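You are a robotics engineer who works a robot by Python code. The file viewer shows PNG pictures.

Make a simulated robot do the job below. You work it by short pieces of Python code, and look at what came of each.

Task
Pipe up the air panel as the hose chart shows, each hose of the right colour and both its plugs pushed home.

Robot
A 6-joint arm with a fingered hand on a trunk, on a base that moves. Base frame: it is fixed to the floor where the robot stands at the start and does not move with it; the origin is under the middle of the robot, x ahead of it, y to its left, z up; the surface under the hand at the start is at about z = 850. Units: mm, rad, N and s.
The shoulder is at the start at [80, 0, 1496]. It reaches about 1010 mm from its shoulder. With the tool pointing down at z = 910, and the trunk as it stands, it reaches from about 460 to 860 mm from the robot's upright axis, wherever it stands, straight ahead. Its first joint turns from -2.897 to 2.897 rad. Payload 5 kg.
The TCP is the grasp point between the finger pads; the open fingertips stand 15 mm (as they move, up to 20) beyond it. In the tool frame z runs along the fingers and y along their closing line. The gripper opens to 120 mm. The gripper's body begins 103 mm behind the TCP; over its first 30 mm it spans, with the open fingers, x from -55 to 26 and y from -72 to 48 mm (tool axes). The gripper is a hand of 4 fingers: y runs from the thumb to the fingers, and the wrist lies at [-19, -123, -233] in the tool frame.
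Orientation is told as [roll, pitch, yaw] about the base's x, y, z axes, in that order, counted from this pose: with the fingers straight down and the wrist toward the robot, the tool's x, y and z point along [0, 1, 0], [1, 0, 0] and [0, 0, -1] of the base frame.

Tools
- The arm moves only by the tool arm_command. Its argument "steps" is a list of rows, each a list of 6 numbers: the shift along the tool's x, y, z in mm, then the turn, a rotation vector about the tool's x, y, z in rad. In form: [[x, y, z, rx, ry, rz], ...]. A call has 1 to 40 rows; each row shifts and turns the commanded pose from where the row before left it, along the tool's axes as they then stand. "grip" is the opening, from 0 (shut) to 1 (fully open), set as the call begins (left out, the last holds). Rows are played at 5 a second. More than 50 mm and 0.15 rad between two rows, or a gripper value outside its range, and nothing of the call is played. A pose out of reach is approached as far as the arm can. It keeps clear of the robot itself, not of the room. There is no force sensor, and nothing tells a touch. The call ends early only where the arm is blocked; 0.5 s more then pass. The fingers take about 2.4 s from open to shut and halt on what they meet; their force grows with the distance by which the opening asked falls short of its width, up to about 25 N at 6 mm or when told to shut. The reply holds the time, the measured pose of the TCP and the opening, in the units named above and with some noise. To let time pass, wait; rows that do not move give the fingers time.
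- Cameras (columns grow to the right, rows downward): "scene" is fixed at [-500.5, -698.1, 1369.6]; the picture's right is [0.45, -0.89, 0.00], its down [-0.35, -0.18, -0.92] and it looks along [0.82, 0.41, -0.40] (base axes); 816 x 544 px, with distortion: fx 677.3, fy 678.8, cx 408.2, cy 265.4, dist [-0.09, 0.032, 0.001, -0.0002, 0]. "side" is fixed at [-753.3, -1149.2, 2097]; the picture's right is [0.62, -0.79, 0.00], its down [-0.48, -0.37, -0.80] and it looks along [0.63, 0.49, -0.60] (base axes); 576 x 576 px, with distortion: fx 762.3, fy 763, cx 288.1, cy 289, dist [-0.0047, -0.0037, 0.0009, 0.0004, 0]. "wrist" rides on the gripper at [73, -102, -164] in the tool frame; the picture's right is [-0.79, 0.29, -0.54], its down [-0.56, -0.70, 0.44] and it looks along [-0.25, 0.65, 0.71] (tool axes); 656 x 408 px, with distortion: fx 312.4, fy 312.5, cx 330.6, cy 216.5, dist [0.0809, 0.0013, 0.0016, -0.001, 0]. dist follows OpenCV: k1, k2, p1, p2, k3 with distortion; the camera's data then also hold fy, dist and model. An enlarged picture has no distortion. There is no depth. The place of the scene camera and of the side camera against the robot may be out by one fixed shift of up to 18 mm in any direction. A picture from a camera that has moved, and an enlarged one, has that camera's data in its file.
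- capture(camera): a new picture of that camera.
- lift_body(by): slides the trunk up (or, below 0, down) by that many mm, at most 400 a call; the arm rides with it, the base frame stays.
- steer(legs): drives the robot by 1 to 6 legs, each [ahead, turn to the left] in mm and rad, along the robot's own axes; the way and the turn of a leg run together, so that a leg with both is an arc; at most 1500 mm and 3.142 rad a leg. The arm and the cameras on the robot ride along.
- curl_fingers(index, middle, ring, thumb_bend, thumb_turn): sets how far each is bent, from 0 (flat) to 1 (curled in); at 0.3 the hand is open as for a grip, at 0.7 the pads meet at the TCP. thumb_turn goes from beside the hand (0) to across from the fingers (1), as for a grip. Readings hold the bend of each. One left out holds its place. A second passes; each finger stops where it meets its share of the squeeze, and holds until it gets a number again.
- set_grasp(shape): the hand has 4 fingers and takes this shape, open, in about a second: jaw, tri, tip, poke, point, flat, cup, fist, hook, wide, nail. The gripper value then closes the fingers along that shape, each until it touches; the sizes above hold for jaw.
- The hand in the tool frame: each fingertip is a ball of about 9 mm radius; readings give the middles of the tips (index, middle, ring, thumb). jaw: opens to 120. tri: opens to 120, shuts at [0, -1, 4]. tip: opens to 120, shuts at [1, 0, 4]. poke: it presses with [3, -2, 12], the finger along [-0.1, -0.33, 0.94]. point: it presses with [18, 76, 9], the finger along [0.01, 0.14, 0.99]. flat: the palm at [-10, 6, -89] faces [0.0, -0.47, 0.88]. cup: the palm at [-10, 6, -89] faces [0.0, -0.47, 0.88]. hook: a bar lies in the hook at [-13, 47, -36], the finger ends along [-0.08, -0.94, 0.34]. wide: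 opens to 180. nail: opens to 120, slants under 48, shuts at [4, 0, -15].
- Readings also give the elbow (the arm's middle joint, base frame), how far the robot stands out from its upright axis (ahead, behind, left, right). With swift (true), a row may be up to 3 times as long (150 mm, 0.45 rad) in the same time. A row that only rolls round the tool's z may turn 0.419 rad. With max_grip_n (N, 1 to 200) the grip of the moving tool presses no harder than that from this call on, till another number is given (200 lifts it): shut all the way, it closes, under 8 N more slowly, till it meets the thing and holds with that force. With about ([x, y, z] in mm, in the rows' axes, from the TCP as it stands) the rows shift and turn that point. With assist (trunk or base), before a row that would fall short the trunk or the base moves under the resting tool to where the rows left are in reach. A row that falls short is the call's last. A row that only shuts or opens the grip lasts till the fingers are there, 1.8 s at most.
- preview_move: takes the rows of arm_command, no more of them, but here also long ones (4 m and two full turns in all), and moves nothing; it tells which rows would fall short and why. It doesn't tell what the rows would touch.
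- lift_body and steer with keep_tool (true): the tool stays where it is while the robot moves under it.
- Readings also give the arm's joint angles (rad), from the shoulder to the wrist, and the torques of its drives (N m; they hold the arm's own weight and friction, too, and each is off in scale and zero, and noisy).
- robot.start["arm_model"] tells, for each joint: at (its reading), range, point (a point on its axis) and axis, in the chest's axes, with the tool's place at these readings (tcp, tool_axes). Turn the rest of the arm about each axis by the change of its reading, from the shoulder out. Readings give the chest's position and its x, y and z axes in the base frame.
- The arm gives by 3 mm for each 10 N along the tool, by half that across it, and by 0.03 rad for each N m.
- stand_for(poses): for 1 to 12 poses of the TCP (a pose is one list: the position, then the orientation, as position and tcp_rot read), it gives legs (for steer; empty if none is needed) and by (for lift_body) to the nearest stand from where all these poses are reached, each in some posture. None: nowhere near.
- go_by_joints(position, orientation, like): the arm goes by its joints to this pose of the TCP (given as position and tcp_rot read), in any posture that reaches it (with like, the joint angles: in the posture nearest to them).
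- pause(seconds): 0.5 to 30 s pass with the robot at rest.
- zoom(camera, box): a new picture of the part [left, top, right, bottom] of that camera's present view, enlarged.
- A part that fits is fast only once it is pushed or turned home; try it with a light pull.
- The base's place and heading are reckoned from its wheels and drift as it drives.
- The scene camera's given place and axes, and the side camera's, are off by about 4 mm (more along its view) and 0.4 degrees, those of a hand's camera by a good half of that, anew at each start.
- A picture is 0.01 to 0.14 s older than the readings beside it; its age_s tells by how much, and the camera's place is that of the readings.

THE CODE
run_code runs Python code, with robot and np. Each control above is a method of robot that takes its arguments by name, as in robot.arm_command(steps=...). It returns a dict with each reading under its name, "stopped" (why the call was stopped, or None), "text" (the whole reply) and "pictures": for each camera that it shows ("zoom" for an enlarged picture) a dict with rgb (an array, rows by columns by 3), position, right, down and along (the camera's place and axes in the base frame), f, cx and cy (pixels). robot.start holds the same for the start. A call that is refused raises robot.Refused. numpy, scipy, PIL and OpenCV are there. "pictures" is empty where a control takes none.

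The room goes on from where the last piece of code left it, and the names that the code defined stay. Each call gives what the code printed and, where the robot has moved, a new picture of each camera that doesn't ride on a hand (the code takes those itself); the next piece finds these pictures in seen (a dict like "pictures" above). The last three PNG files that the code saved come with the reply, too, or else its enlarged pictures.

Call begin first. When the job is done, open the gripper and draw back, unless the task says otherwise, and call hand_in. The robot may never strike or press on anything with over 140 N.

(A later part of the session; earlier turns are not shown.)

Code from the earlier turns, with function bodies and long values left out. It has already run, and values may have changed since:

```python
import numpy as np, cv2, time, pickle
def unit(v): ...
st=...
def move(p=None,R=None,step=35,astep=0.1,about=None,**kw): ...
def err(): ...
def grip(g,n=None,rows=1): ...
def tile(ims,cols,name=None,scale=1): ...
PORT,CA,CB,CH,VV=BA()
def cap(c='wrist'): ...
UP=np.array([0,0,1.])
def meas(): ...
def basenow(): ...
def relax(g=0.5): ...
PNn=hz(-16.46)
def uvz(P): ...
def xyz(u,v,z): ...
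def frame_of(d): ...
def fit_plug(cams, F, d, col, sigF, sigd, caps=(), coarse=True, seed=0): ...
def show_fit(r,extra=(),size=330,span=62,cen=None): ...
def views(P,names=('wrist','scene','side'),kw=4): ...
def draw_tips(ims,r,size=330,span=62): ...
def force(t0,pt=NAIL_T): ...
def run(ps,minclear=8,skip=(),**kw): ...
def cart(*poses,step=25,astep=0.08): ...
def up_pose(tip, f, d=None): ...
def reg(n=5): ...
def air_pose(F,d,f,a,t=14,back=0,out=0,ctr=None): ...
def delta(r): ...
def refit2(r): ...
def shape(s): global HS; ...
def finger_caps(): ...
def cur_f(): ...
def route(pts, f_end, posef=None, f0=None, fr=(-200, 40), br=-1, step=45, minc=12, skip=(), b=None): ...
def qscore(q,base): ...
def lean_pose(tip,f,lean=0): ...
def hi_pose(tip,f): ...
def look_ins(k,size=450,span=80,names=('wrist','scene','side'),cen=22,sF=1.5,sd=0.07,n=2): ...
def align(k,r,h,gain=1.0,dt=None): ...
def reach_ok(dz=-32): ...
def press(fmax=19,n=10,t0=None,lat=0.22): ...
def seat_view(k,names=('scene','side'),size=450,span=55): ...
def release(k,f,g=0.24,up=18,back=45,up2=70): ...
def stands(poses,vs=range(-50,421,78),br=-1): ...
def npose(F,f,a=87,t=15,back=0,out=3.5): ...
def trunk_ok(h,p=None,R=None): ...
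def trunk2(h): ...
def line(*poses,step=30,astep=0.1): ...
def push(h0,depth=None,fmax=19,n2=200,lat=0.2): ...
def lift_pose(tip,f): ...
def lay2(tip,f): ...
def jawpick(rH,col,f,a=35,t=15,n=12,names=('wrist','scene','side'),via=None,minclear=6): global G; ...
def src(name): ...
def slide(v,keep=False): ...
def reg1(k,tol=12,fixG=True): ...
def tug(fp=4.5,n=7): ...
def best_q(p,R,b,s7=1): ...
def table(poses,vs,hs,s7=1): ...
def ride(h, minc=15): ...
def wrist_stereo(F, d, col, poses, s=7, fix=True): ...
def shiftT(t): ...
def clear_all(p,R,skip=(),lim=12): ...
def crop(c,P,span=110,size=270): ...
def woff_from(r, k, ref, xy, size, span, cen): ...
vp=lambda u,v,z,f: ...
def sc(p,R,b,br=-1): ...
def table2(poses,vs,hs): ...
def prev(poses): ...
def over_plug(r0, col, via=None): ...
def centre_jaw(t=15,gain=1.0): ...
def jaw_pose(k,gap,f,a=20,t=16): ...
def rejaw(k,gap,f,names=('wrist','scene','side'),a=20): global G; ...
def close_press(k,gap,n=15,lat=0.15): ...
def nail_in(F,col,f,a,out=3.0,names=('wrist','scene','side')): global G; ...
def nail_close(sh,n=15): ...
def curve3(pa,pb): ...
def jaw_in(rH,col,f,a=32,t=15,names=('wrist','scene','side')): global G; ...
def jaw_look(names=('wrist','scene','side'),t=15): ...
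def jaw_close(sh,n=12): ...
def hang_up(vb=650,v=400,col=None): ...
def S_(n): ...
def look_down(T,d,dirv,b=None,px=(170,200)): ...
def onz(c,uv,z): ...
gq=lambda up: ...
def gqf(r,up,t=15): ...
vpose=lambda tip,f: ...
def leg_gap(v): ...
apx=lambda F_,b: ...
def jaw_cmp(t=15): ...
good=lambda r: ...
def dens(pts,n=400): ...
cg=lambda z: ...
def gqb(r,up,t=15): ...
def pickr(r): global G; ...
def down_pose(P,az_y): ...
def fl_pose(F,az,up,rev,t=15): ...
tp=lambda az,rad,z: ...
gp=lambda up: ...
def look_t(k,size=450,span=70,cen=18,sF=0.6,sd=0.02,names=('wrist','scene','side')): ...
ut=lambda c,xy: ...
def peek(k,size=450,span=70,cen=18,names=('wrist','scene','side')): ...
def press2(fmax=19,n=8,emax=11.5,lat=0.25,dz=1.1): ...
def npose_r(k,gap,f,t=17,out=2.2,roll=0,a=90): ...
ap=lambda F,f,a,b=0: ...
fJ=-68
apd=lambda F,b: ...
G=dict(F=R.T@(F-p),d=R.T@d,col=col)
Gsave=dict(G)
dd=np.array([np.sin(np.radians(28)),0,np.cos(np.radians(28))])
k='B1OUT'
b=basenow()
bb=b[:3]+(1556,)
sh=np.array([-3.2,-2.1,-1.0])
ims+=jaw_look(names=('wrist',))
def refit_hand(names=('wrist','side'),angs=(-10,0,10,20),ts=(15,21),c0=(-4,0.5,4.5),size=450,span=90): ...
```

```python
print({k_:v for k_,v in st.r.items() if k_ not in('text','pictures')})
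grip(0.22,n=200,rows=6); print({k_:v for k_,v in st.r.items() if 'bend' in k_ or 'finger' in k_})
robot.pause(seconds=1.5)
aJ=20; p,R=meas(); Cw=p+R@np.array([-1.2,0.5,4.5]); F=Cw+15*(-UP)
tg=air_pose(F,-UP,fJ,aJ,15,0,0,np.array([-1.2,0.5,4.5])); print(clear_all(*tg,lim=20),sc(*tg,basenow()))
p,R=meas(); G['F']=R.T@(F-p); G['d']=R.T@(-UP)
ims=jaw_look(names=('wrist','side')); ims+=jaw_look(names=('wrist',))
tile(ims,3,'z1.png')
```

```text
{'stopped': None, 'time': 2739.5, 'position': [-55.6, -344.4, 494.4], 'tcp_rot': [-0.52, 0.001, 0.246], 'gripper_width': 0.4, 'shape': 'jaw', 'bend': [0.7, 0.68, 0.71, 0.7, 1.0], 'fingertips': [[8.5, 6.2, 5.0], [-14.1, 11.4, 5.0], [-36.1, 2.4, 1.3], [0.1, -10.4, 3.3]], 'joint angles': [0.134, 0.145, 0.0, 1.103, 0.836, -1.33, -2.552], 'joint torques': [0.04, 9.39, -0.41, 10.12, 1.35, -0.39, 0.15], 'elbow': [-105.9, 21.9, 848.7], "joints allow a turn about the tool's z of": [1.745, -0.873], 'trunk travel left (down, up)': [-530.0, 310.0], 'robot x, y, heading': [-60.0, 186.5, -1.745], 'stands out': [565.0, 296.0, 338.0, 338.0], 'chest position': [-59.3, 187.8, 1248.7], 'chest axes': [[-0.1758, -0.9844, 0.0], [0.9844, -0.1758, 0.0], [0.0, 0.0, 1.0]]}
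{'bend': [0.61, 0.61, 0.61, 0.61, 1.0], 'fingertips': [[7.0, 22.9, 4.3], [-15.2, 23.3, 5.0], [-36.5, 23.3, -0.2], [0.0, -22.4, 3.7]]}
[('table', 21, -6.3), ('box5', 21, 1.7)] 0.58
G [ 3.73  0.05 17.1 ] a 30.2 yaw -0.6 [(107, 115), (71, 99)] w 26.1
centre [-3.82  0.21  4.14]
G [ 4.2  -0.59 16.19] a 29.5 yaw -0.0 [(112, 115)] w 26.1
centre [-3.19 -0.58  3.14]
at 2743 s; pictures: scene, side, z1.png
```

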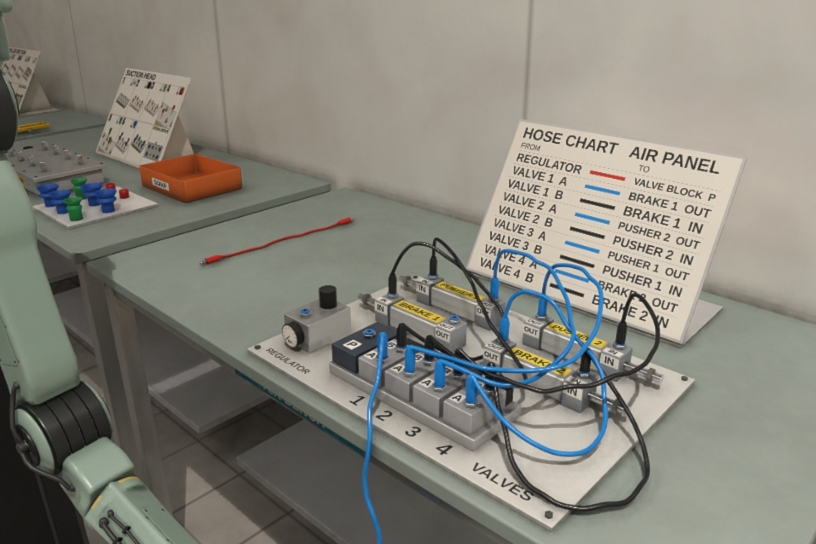

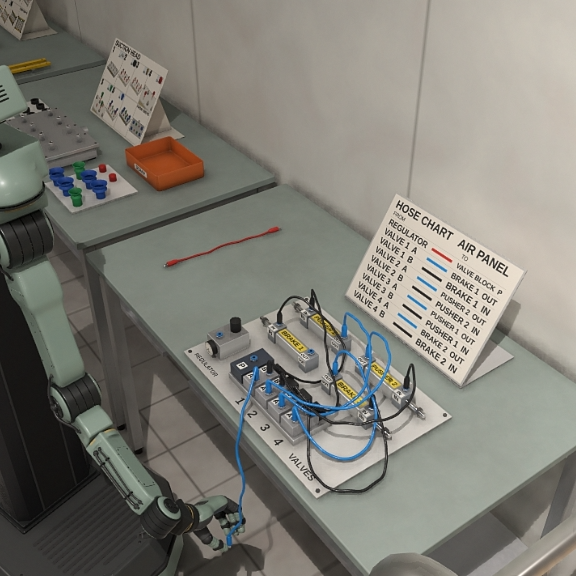

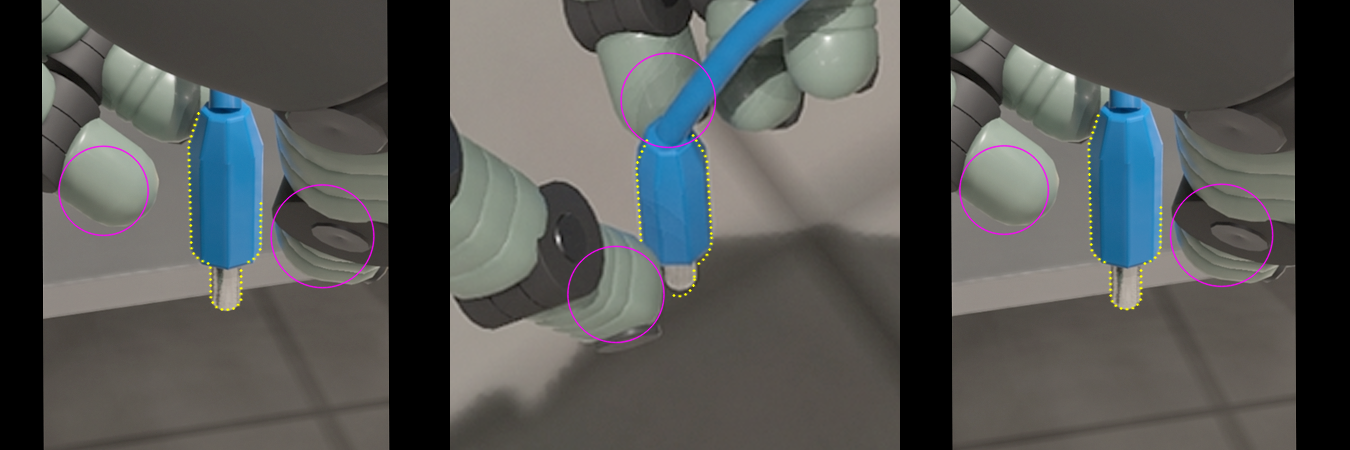

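```python
print(err())
sh=np.array([-3.4,-0.3,-0.3]); move(st.p+st.R@sh,step=4); G['F']=G['F']-sh; print(err())
ims=jaw_look(names=('wrist','side')); ims+=jaw_look(names=('wrist',))
tile(ims,3,'z1.png')
```

```text
[-0.4   1.8  -1.9   2.96  2.28  2.64]
[-0.18  0.4   0.44  2.96  2.28  2.64]
G [ 9.81  0.83 18.99] a 30.6 yaw -0.5 [(143, 148), (65, 85)] w 26.1
centre [2.17 0.96 6.09]
G [10.6  -0.33 17.2 ] a 29.5 yaw 0.4 [(144, 145)] w 26.1
centre [ 3.21 -0.42  4.15]
at 2744 s; pictures: scene, side, z1.png
```

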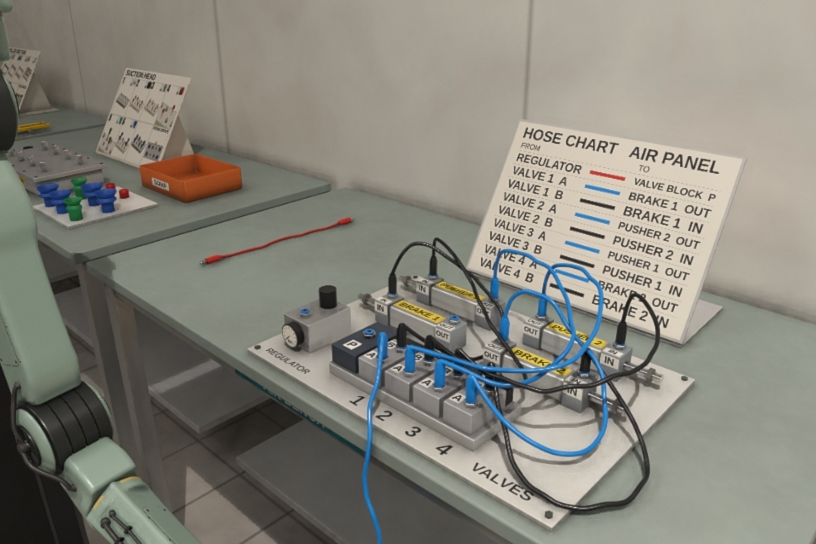

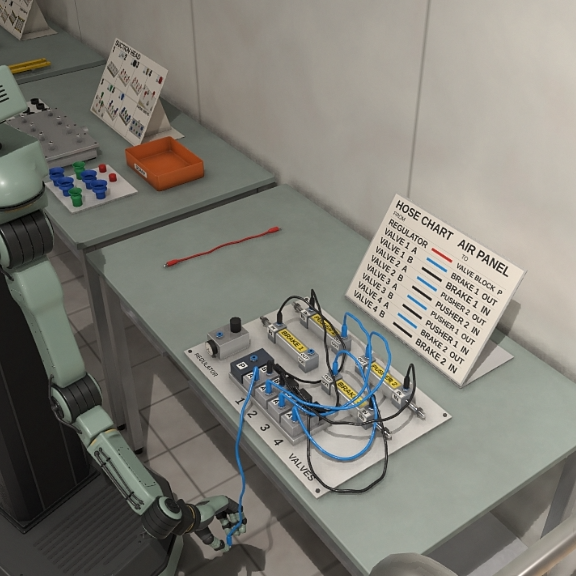

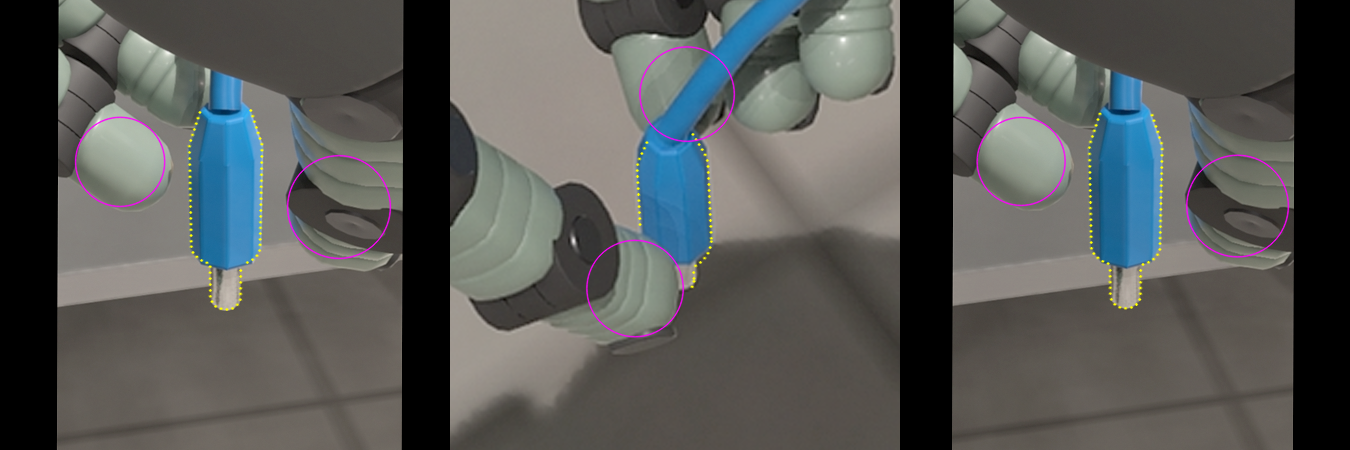

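```python
p,R=meas(); Cw=p+R@np.array([2.2,1.0,6.1]); tgt=np.array([0.0,0.5,5.0])
for i in range(4):
    p,R=meas(); c=R.T@(Cw-p); print(c)
    if np.linalg.norm(c-tgt)<1.0: break
    move(st.p+R@(c-tgt)*0.7,step=4)
p,R=meas(); c=R.T@(Cw-p); print(c); G['F']=c+15*unit(G['d'])
grip(0,n=5,rows=10); print(st.r['gripper_width'],st.r['fingertips'])
grip(0,n=5,rows=2); print(st.r['gripper_width'],st.r['fingertips'],st.r['bend'])
tile(refit_hand(angs=(10,20,30),ts=(15,18),c0=(-1,0.5,4.5)),2,'z1.png')
```

```text
[2.2 1.  6.1]
[-0.59  0.61  4.35]
[-0.59  0.61  4.35]
4.0 [[6.9, 13.0, 5.0], [-14.5, 8.5, 3.8], [-35.4, 5.2, -0.3], [-0.2, -11.8, 4.3]]
4.1 [[6.9, 13.0, 5.0], [-14.4, 9.1, 5.1], [-35.4, 5.2, -0.3], [0.1, -11.9, 3.0]] [0.67, 0.7, 0.71, 0.69, 1.0]
G [ 3.19 -0.29 18.25] a 18.1 yaw 2.0 t 14.5 centre [-1.31 -0.81  4.5 ] [(51, 73), (75, 76)] [[6.9, 13.0, 5.0], [-14.4, 9.1, 5.1], [-35.4, 5.2, -0.3], [0.1, -11.9, 3.0]]
at 2748 s; pictures: scene, side, z1.png
```

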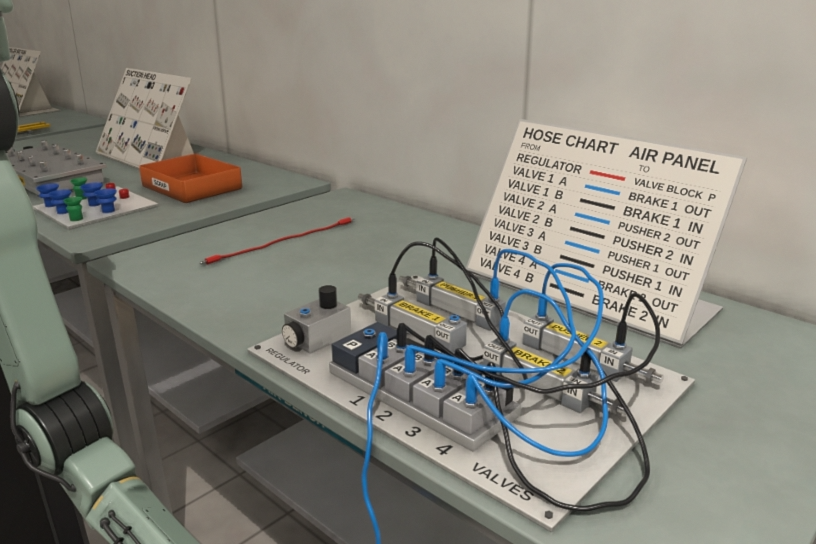

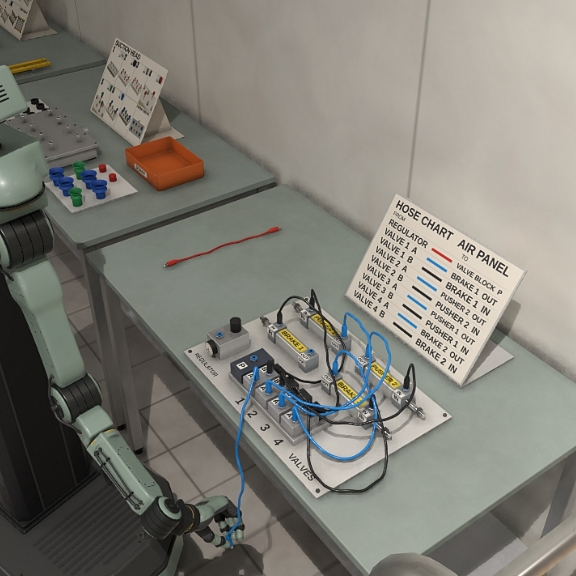

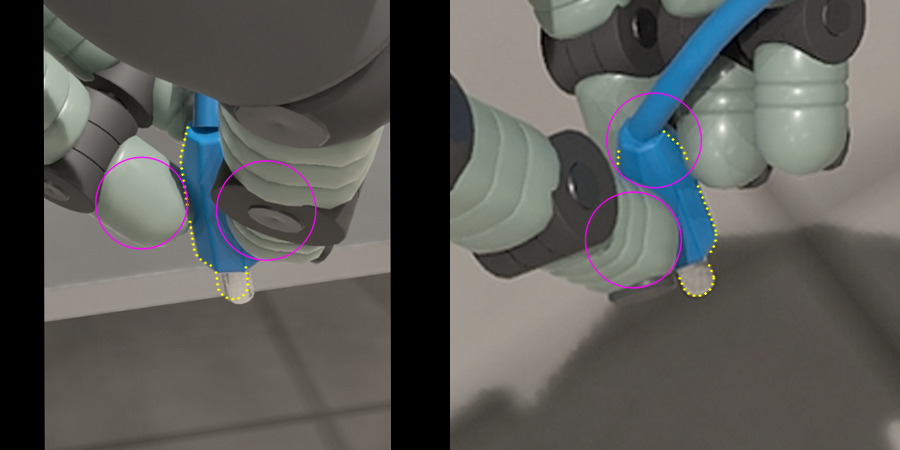

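```python
run(line((st.p-25*PNn+[0,0,40],st.R),(st.p-65*PNn+[0,0,90],st.R)),minclear=-3)
ride(1556)
print(uvz(st.p),st.r['fingertips'])
tile(refit_hand(angs=(12,22),ts=(15,),c0=(-1.3,0,4.5)),2,'z1.png')
```

```text
{'ok': True, 'n': 5, 'q': array([ 0.29,  0.07,  0.  ,  1.47,  0.8 , -1.64, -2.44]), 'jump': 0.1, 'clear': (10.9, 'table', 21, 0), 'score': 0.33}
ride clear (63.7, 'table', 21)
[-200.91  -61.58  893.4 ] [[6.9, 13.0, 5.0], [-14.2, 8.0, 4.9], [-35.6, 5.8, -0.1], [0.0, -12.2, 4.1]]
G [ 3.66  1.29 20.46] a 15.4 yaw 1.0 t 16.6 centre [-0.75  1.    4.5 ] [(62, 67), (64, 72)] [[6.9, 13.0, 5.0], [-14.2, 8.0, 4.9], [-35.6, 5.8, -0.1], [0.0, -12.2, 4.1]]
at 2754 s; pictures: scene, side, z1.png
```

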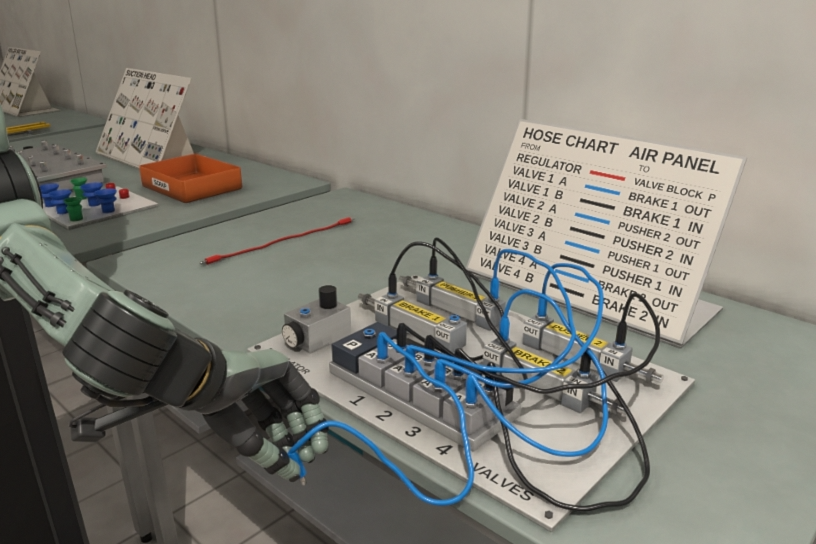

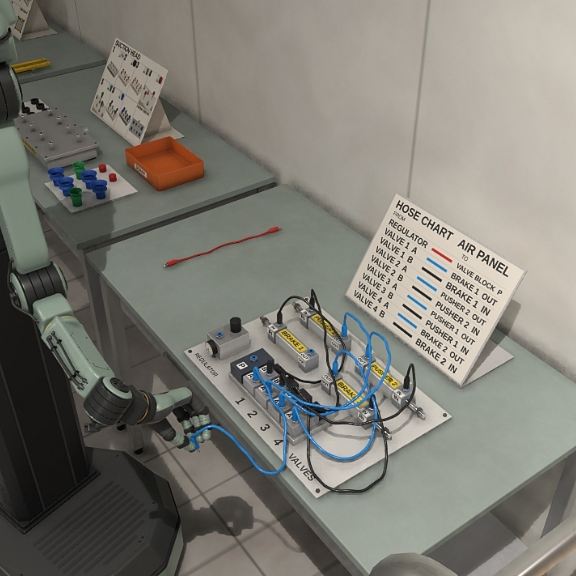

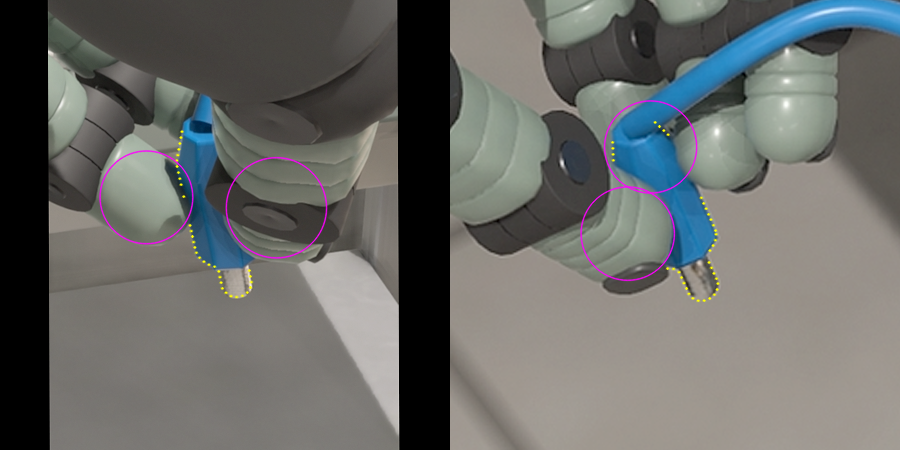

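```python
ps=route([xyz(-170,-80,1080),xyz(-70,-100,1260)],-110,hi_pose); run(ps)
print(uvz(st.p),st.r['fingertips'])
```

```text
route f [-70, -90, -110, -130, -140, -150, -160, -160, -150, -140, -110] min 0.08
{'ok': True, 'n': 36, 'q': array([-0.28,  0.29,  0.  ,  2.45,  0.19, -1.83, -1.09]), 'jump': 0.12, 'clear': (94.6, 'table', 8, 0), 'score': 0.08}
[ -70.33  -82.53 1291.4 ] [[6.9, 13.0, 5.0], [-14.2, 8.0, 4.9], [-35.6, 5.8, -0.1], [0.0, -12.2, 4.1]]
at 2762 s; pictures: scene, side
```

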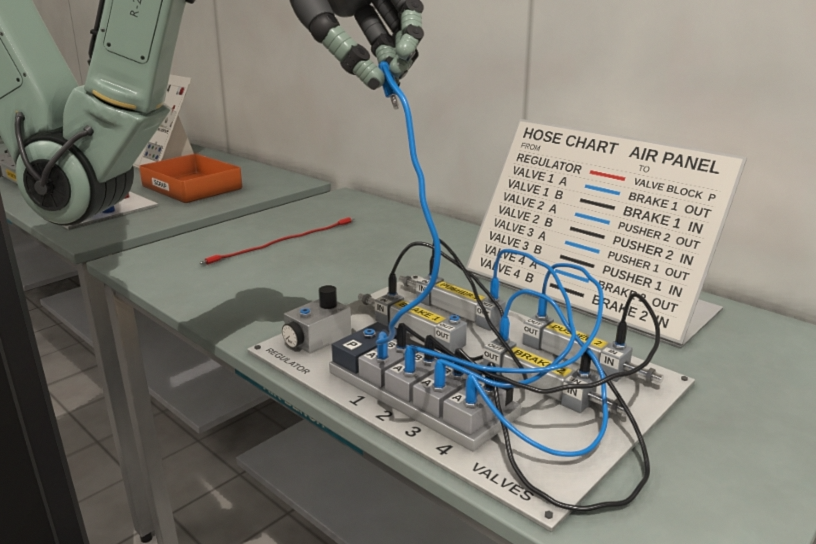

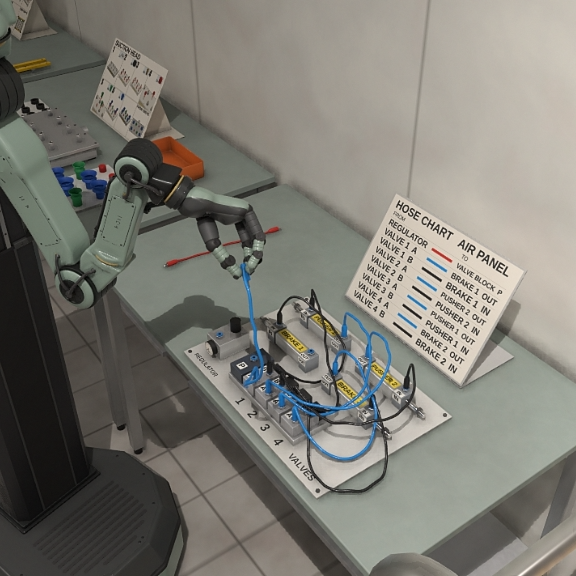

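```python
ps=route([xyz(0,-170,1210),xyz(70,-130,1130)],-150,hi_pose); run(ps)
print(uvz(st.p),st.r['fingertips'])
```

```text
route f [-110, -130, -130, -140, -150, -150, -150] min 0.23
{'ok': True, 'n': 15, 'q': array([-0.64,  0.45,  0.  ,  1.76, -0.43, -1.55, -0.23]), 'jump': 0.11, 'clear': (200.2, '4B', 0, 14), 'score': 0.11}
[  75.59 -123.8  1162.64] [[6.9, 13.0, 5.0], [-14.2, 8.0, 4.9], [-36.2, 4.9, -0.9], [0.0, -12.2, 4.1]]
at 2766 s; pictures: scene, side
```

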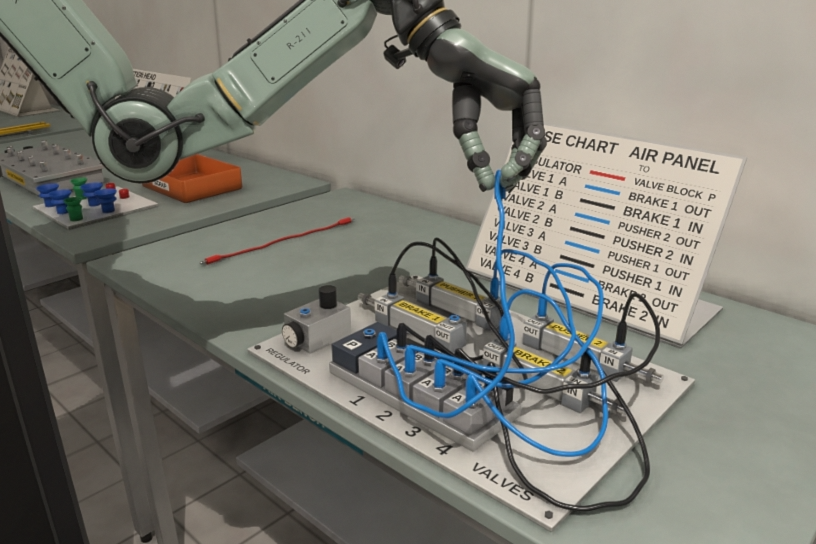

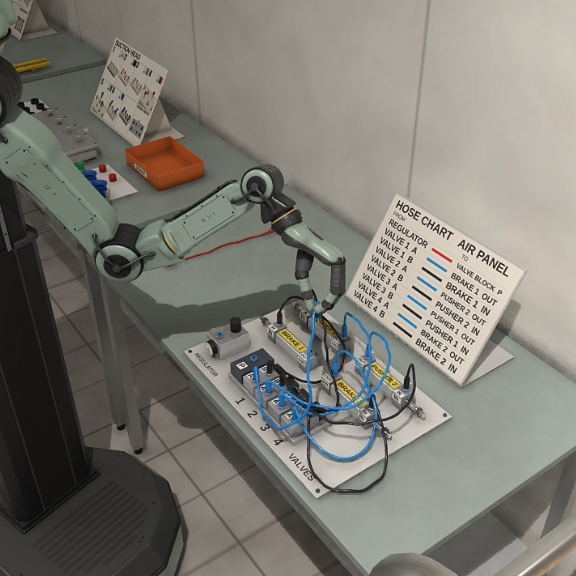

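```python
ps=route([xyz(125,-40,1070),PORT[k]+[0,0,95]],-160,hi_pose); run(ps)
print(uvz(st.p),st.r['fingertips'])
t=reg1(k,tol=25,fixG=False)
reg(5)
ims=refit_hand(names=('wrist','scene','side'),angs=(15,),ts=(15,17),c0=(-1,0.5,4.5))
tile(ims+[cap()['rgb']],2,'z1.png')
```

```text
route f [-150, -160, -160, -160, -160, -160, -160] min 0.25
{'ok': True, 'n': 12, 'q': array([-0.89,  0.37,  0.  ,  1.55, -0.49, -1.44,  0.36]), 'jump': 0.12, 'clear': (101.8, 'B2OUT', 8, 11), 'score': 0.38}
[ 161.13   10.88 1038.19] [[6.8, 12.9, 4.8], [-15.6, 8.7, 4.3], [-36.2, 4.9, -0.9], [0.0, -12.2, 4.1]]
reg1 shift [0.06 8.57 0.  ]
no registration 1
G [ 3.62  4.36 23.93] a 11.9 yaw 0.9 t 19.9 centre [-0.49  4.07  4.5 ] [(43, 50), (78, 95), (40, 51)] [[6.8, 12.9, 4.8], [-15.6, 8.7, 4.3], [-36.2, 4.9, -0.9], [0.0, -12.2, 4.1]]
at 2769 s; pictures: scene, side, z1.png
```

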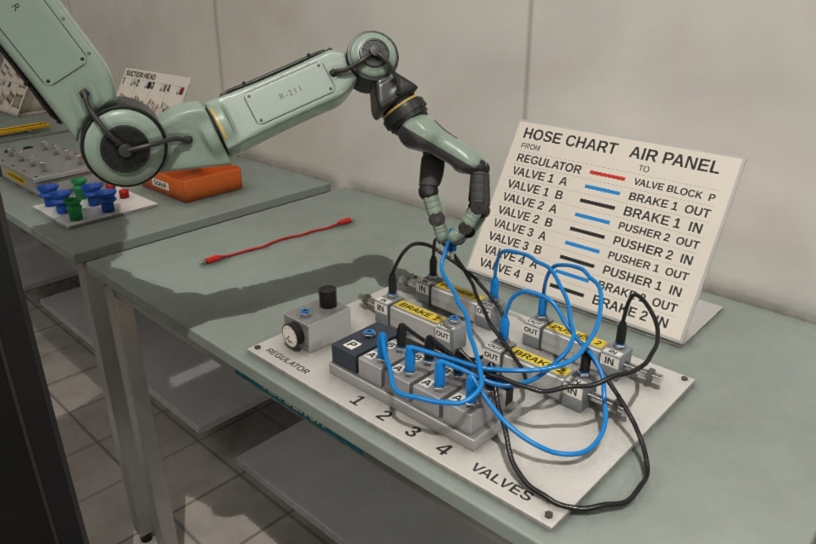

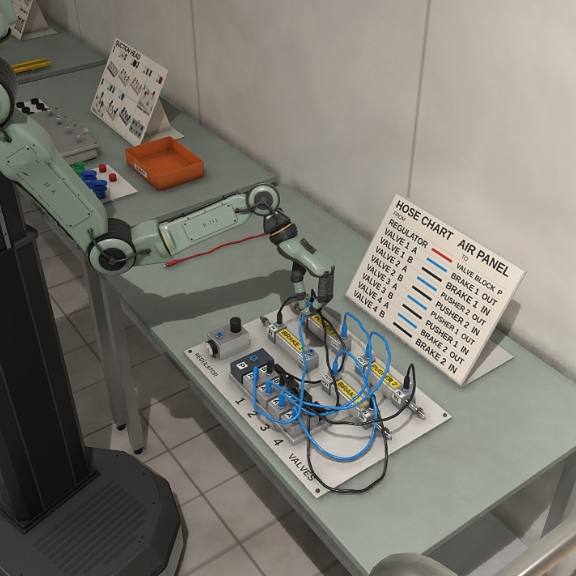

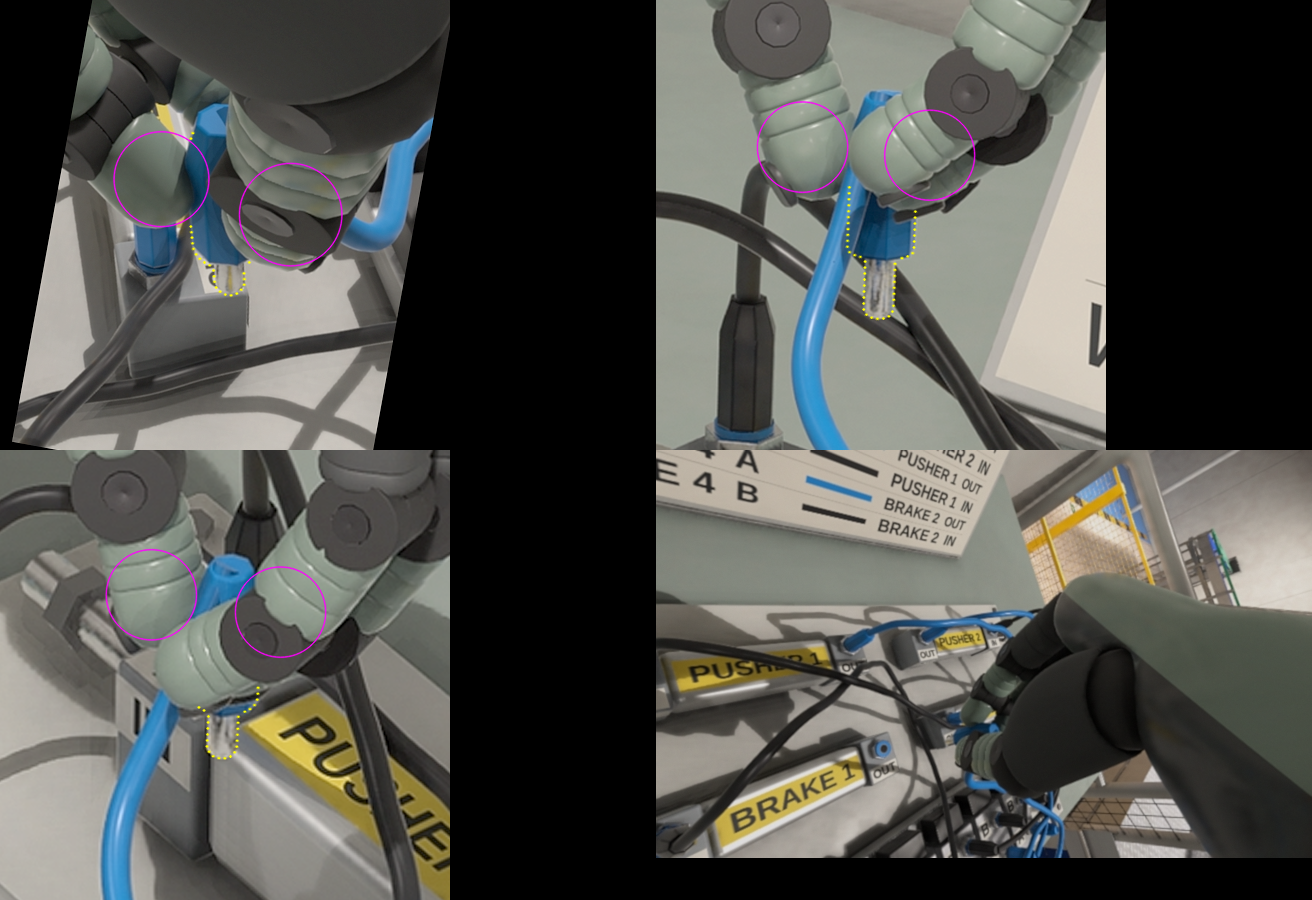

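```python
run(cart(up_pose(PORT[k]+[0,0,38],-160),step=15),skip=(k,)); 
st.woff=np.zeros(3); st.wk=k
r,ims=look_ins(k,size=450,span=110,cen=35)
tile(ims,3,'z1.png'); print(st.r['fingertips'])
```

```text
{'ok': True, 'n': 4, 'q': array([-0.85,  0.33,  0.  ,  1.44, -0.45, -1.28,  0.42]), 'jump': 0.04, 'clear': (65.3, 'B2OUT', 8, 3), 'score': 0.57}
woff [-0.36  0.46 -0.17] True tip-port [-0.52 -0.25 38.58] d [ 0.  0. -1.] [(56, 57), (78, 85), (18, 29)] G [ 1.95  2.89 22.01] a 12.1 yaw 0.6 w 0.8
[[6.8, 12.9, 4.8], [-15.6, 8.7, 4.3], [-36.2, 4.9, -0.9], [0.0, -12.2, 4.1]]
at 2771 s; pictures: scene, side, z1.png
```

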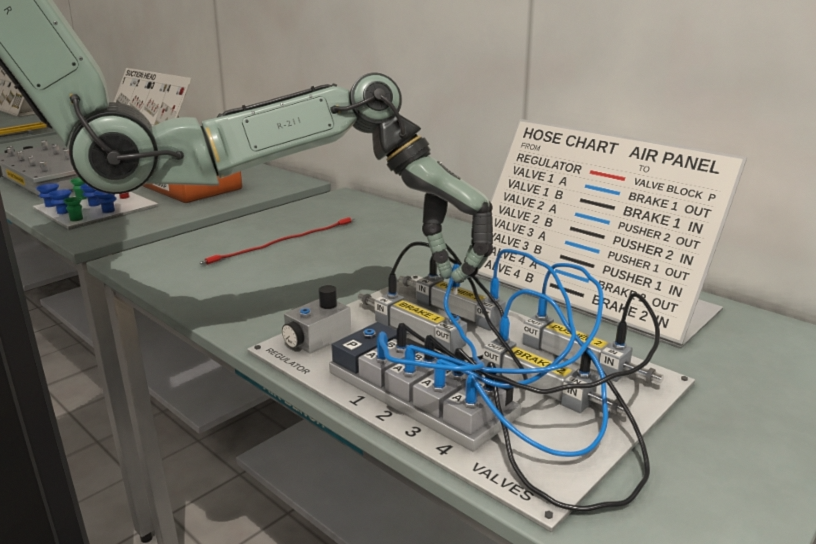

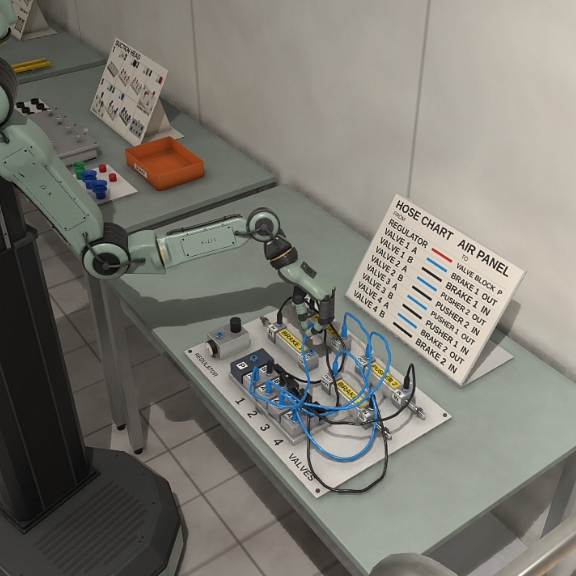

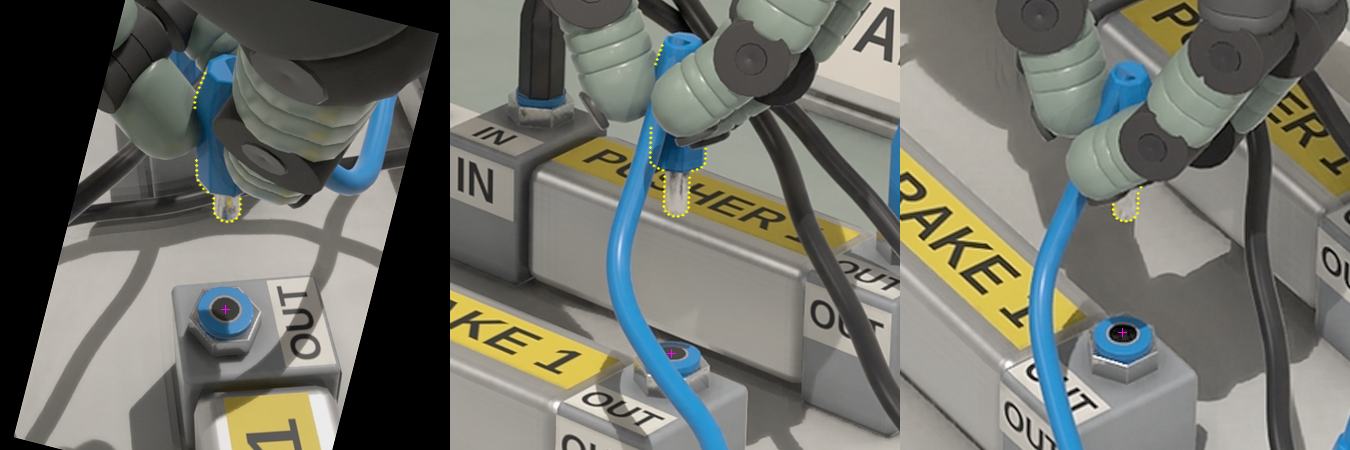

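```python
align(k,r,14)
r,ims=look_ins(k,size=450,span=80,cen=22)
if np.linalg.norm((r['tip']-PORT[k])[:2])<2.5 and r['d'][2]<-0.99:
    align(k,r,4.0); r,im2=look_ins(k,size=450,span=70,cen=18); ims+=im2
tile(ims,3,'z1.png'); print(st.r['fingertips'])
```

```text
woff [-0.09  0.12 -0.05] True tip-port [-0.28  0.1  13.86] d [-0.  0. -1.] [(47, 57), (71, 83), (23, 27)] G [ 2.18  3.12 21.37] a 11.9 yaw 0.6 w 0.8
woff [-0.09  0.12 -0.05] False tip-port [-0.1   0.13  4.79] d [ 0.04  0.02 -1.  ] [(44, 56), (69, 86), (19, 27)] G [ 0.97  2.7  21.61] a 14.4 yaw 0.6 w 0.8
[[6.8, 12.9, 4.8], [-15.6, 8.7, 4.3], [-36.2, 4.9, -0.9], [0.0, -12.2, 4.1]]
at 2772 s; pictures: scene, side, z1.png
```

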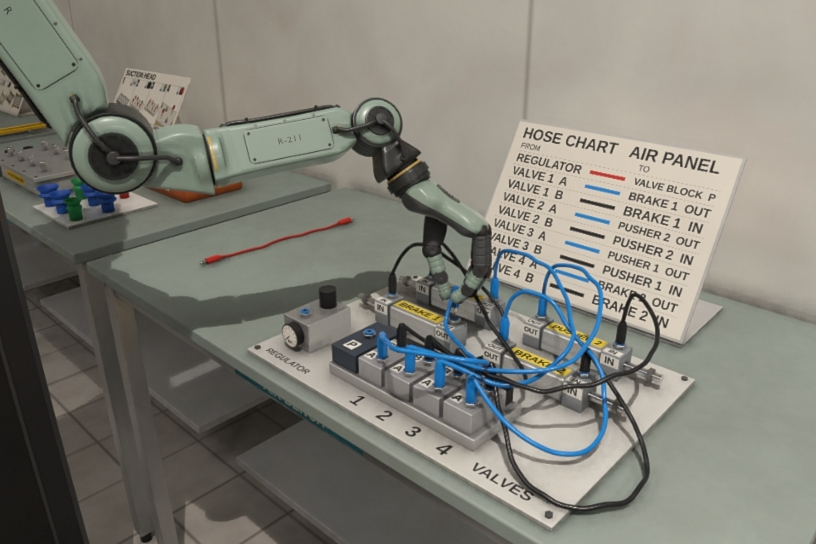

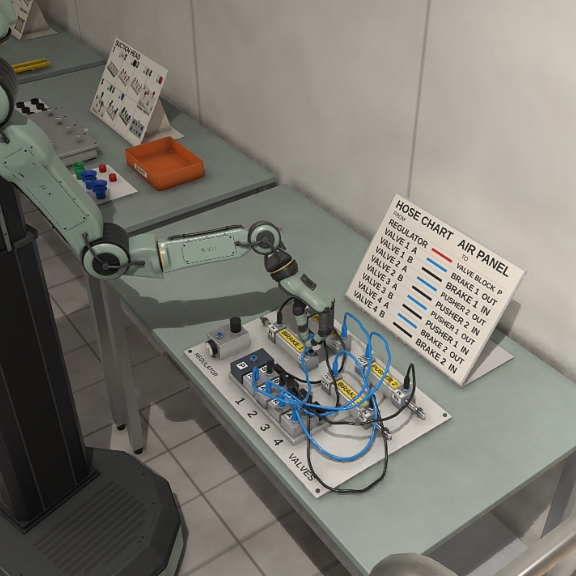

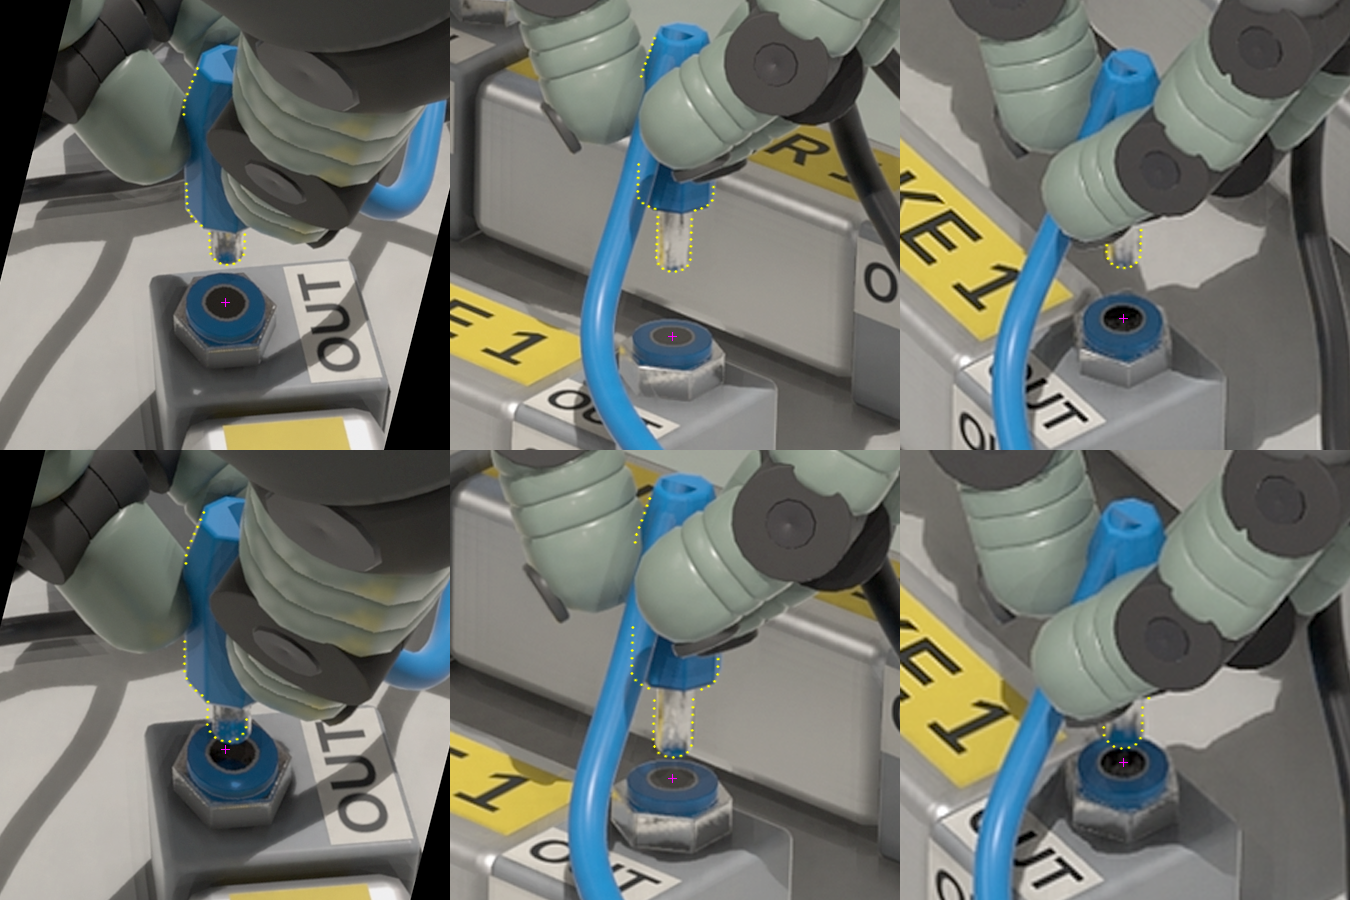

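```python
ok=push(4.5,n2=15,lat=0.15); print(ok, st.r['fingertips'],err())
st.woff=np.zeros(3); cams,ims=peek(k); tile(ims,3,'z1.png')
```

```text
-2.5:-0(0,-0) -0.7:0(0,-0) 1.5:1(0,0) 2.3:2(-0,0) 3.8:5(-0,1) 5.0:5(-0,1) 7.4:4(0,-0) 9.3:8(0,2) 8.3:10(0,2) 9.5:13(-0,2) 10.1:14(-1,3) 10.5:15(-1,3) w 0.2
False [[7.9, 11.0, 5.0], [-15.0, 6.9, 3.9], [-36.5, 3.2, -0.1], [-0.4, -10.8, 2.6]] [ 1.17 -0.72  8.32 -8.98 -3.14  1.7 ]
at 2780 s; pictures: scene, side, z1.png
```

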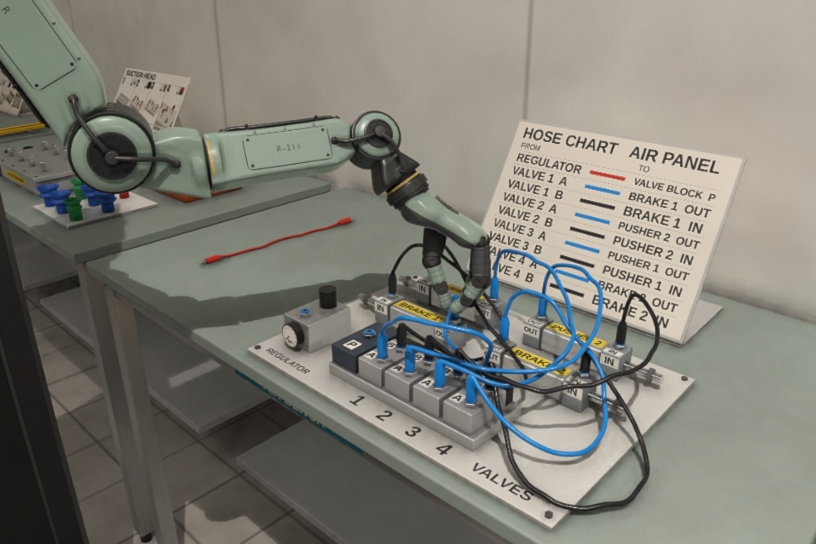

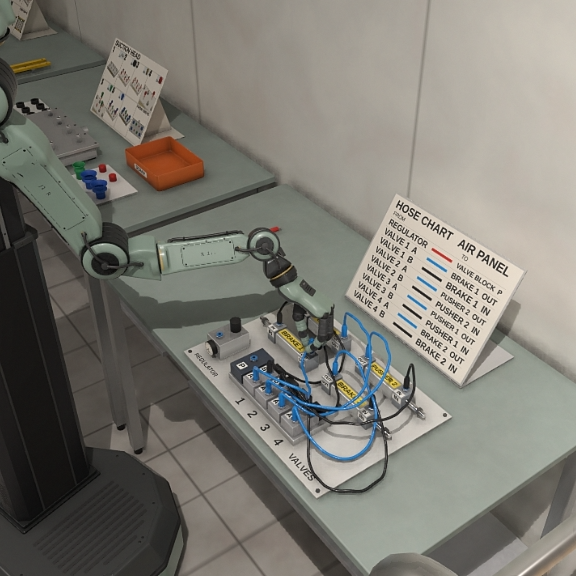

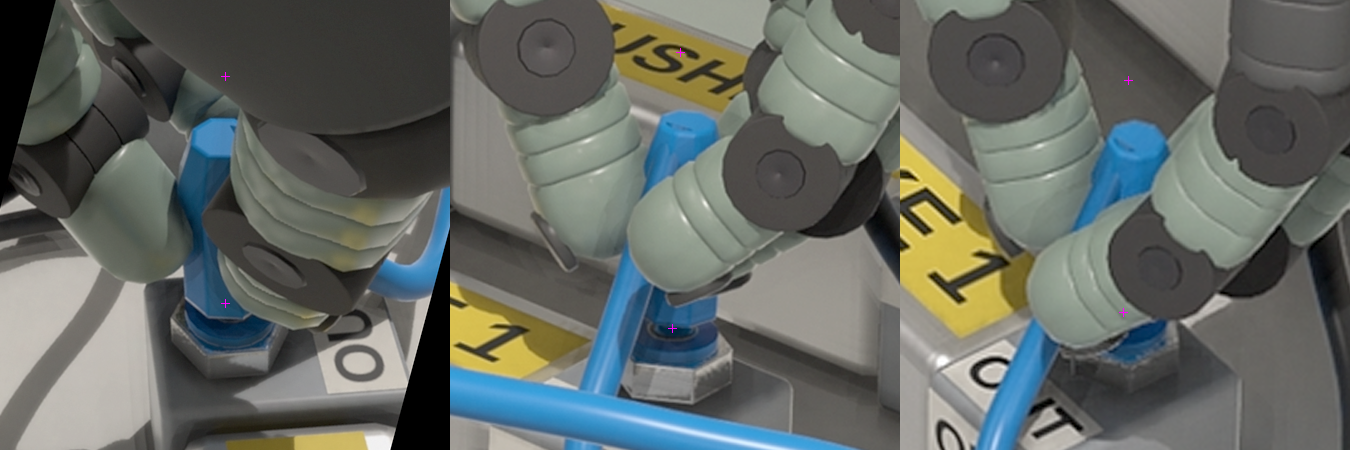

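```python
f=force(st.t0,G['F']-14*unit(G['d'])); print(f)
move(st.p+np.r_[f[:2]*0.45,0],tol=16); f=force(st.t0,G['F']-14*unit(G['d'])); print(f)
press2(fmax=19.5,n=7,emax=11.5,lat=0.25,dz=1.0)
print(st.r['fingertips'],err())
cams,ims=peek(k); tile(ims,3,'z1.png')
```

```text
[-0.9   2.98 15.49]
[-0.59  2.3  13.19]
[(0.1, 12.6, -0.4, 2.0, 6.7), (0.8, 13.1, -0.3, 1.6, 7.0), (0.9, 12.7, -0.5, 1.4, 7.9), (1.0, 13.6, -0.8, 0.7, 8.8), (1.2, 16.6, -1.3, 1.7, 9.6), (1.3, 18.4, -0.4, 3.1, 10.5), (3.2, 19.8, -2.1, 2.3, 9.6)]
[[7.9, 11.0, 5.0], [-15.0, 6.9, 3.9], [-36.5, 3.2, -0.1], [-0.4, -10.8, 2.6]] [  2.28  -1.62   9.62 -10.77  -6.99   1.69]
at 2783 s; pictures: scene, side, z1.png
```

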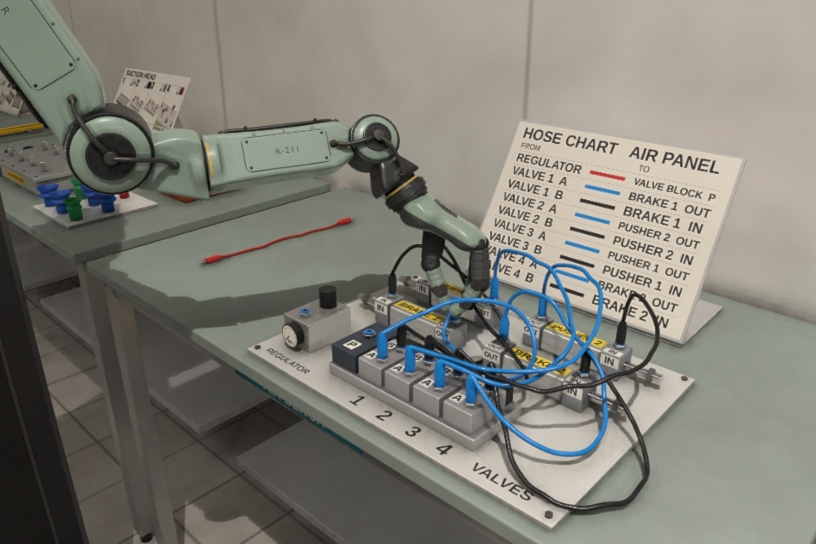

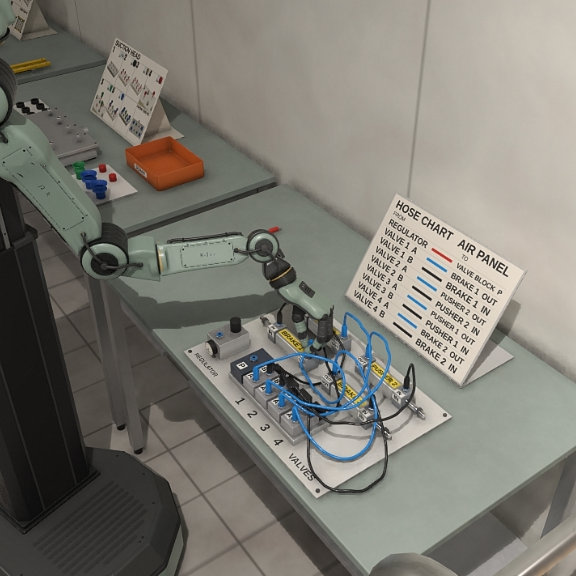

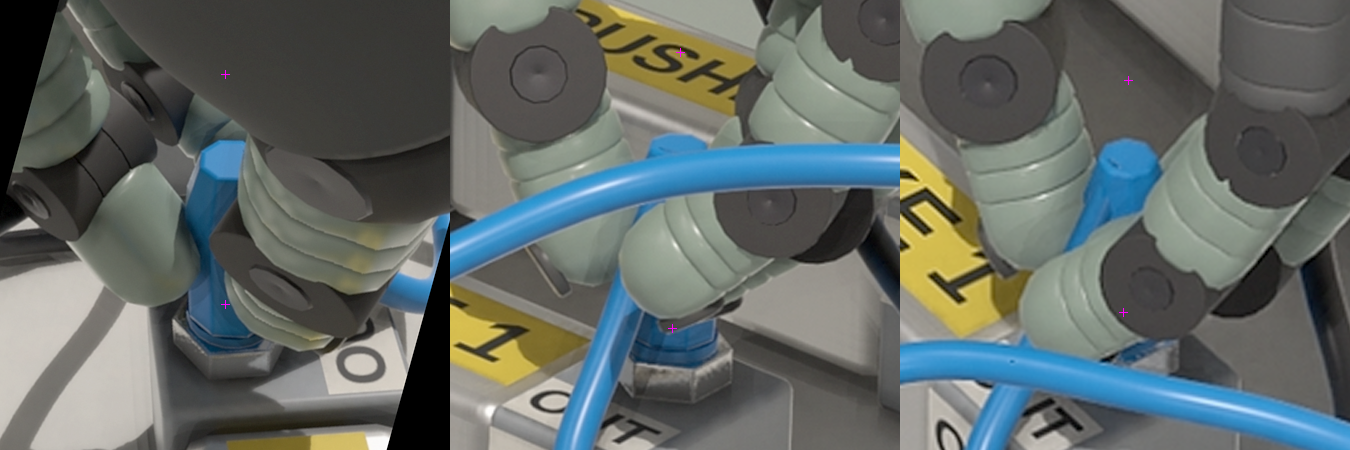

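```python
tug()
cams,ims=peek(k)
e=err()[:3]; move(st.p+e*0.8,tol=14); grip(0.24,n=200,rows=5); relax(0.7)
cams,im2=peek(k,span=120); tile(ims+im2,3,'z1.png')
```

```text
tug 2.3:5.6 2.5:3.5 2.6:2.7 2.7:0.7 2.6:-1.2 2.8:-3.5 3.1:-6.5
at 2789 s; pictures: scene, side, z1.png
```

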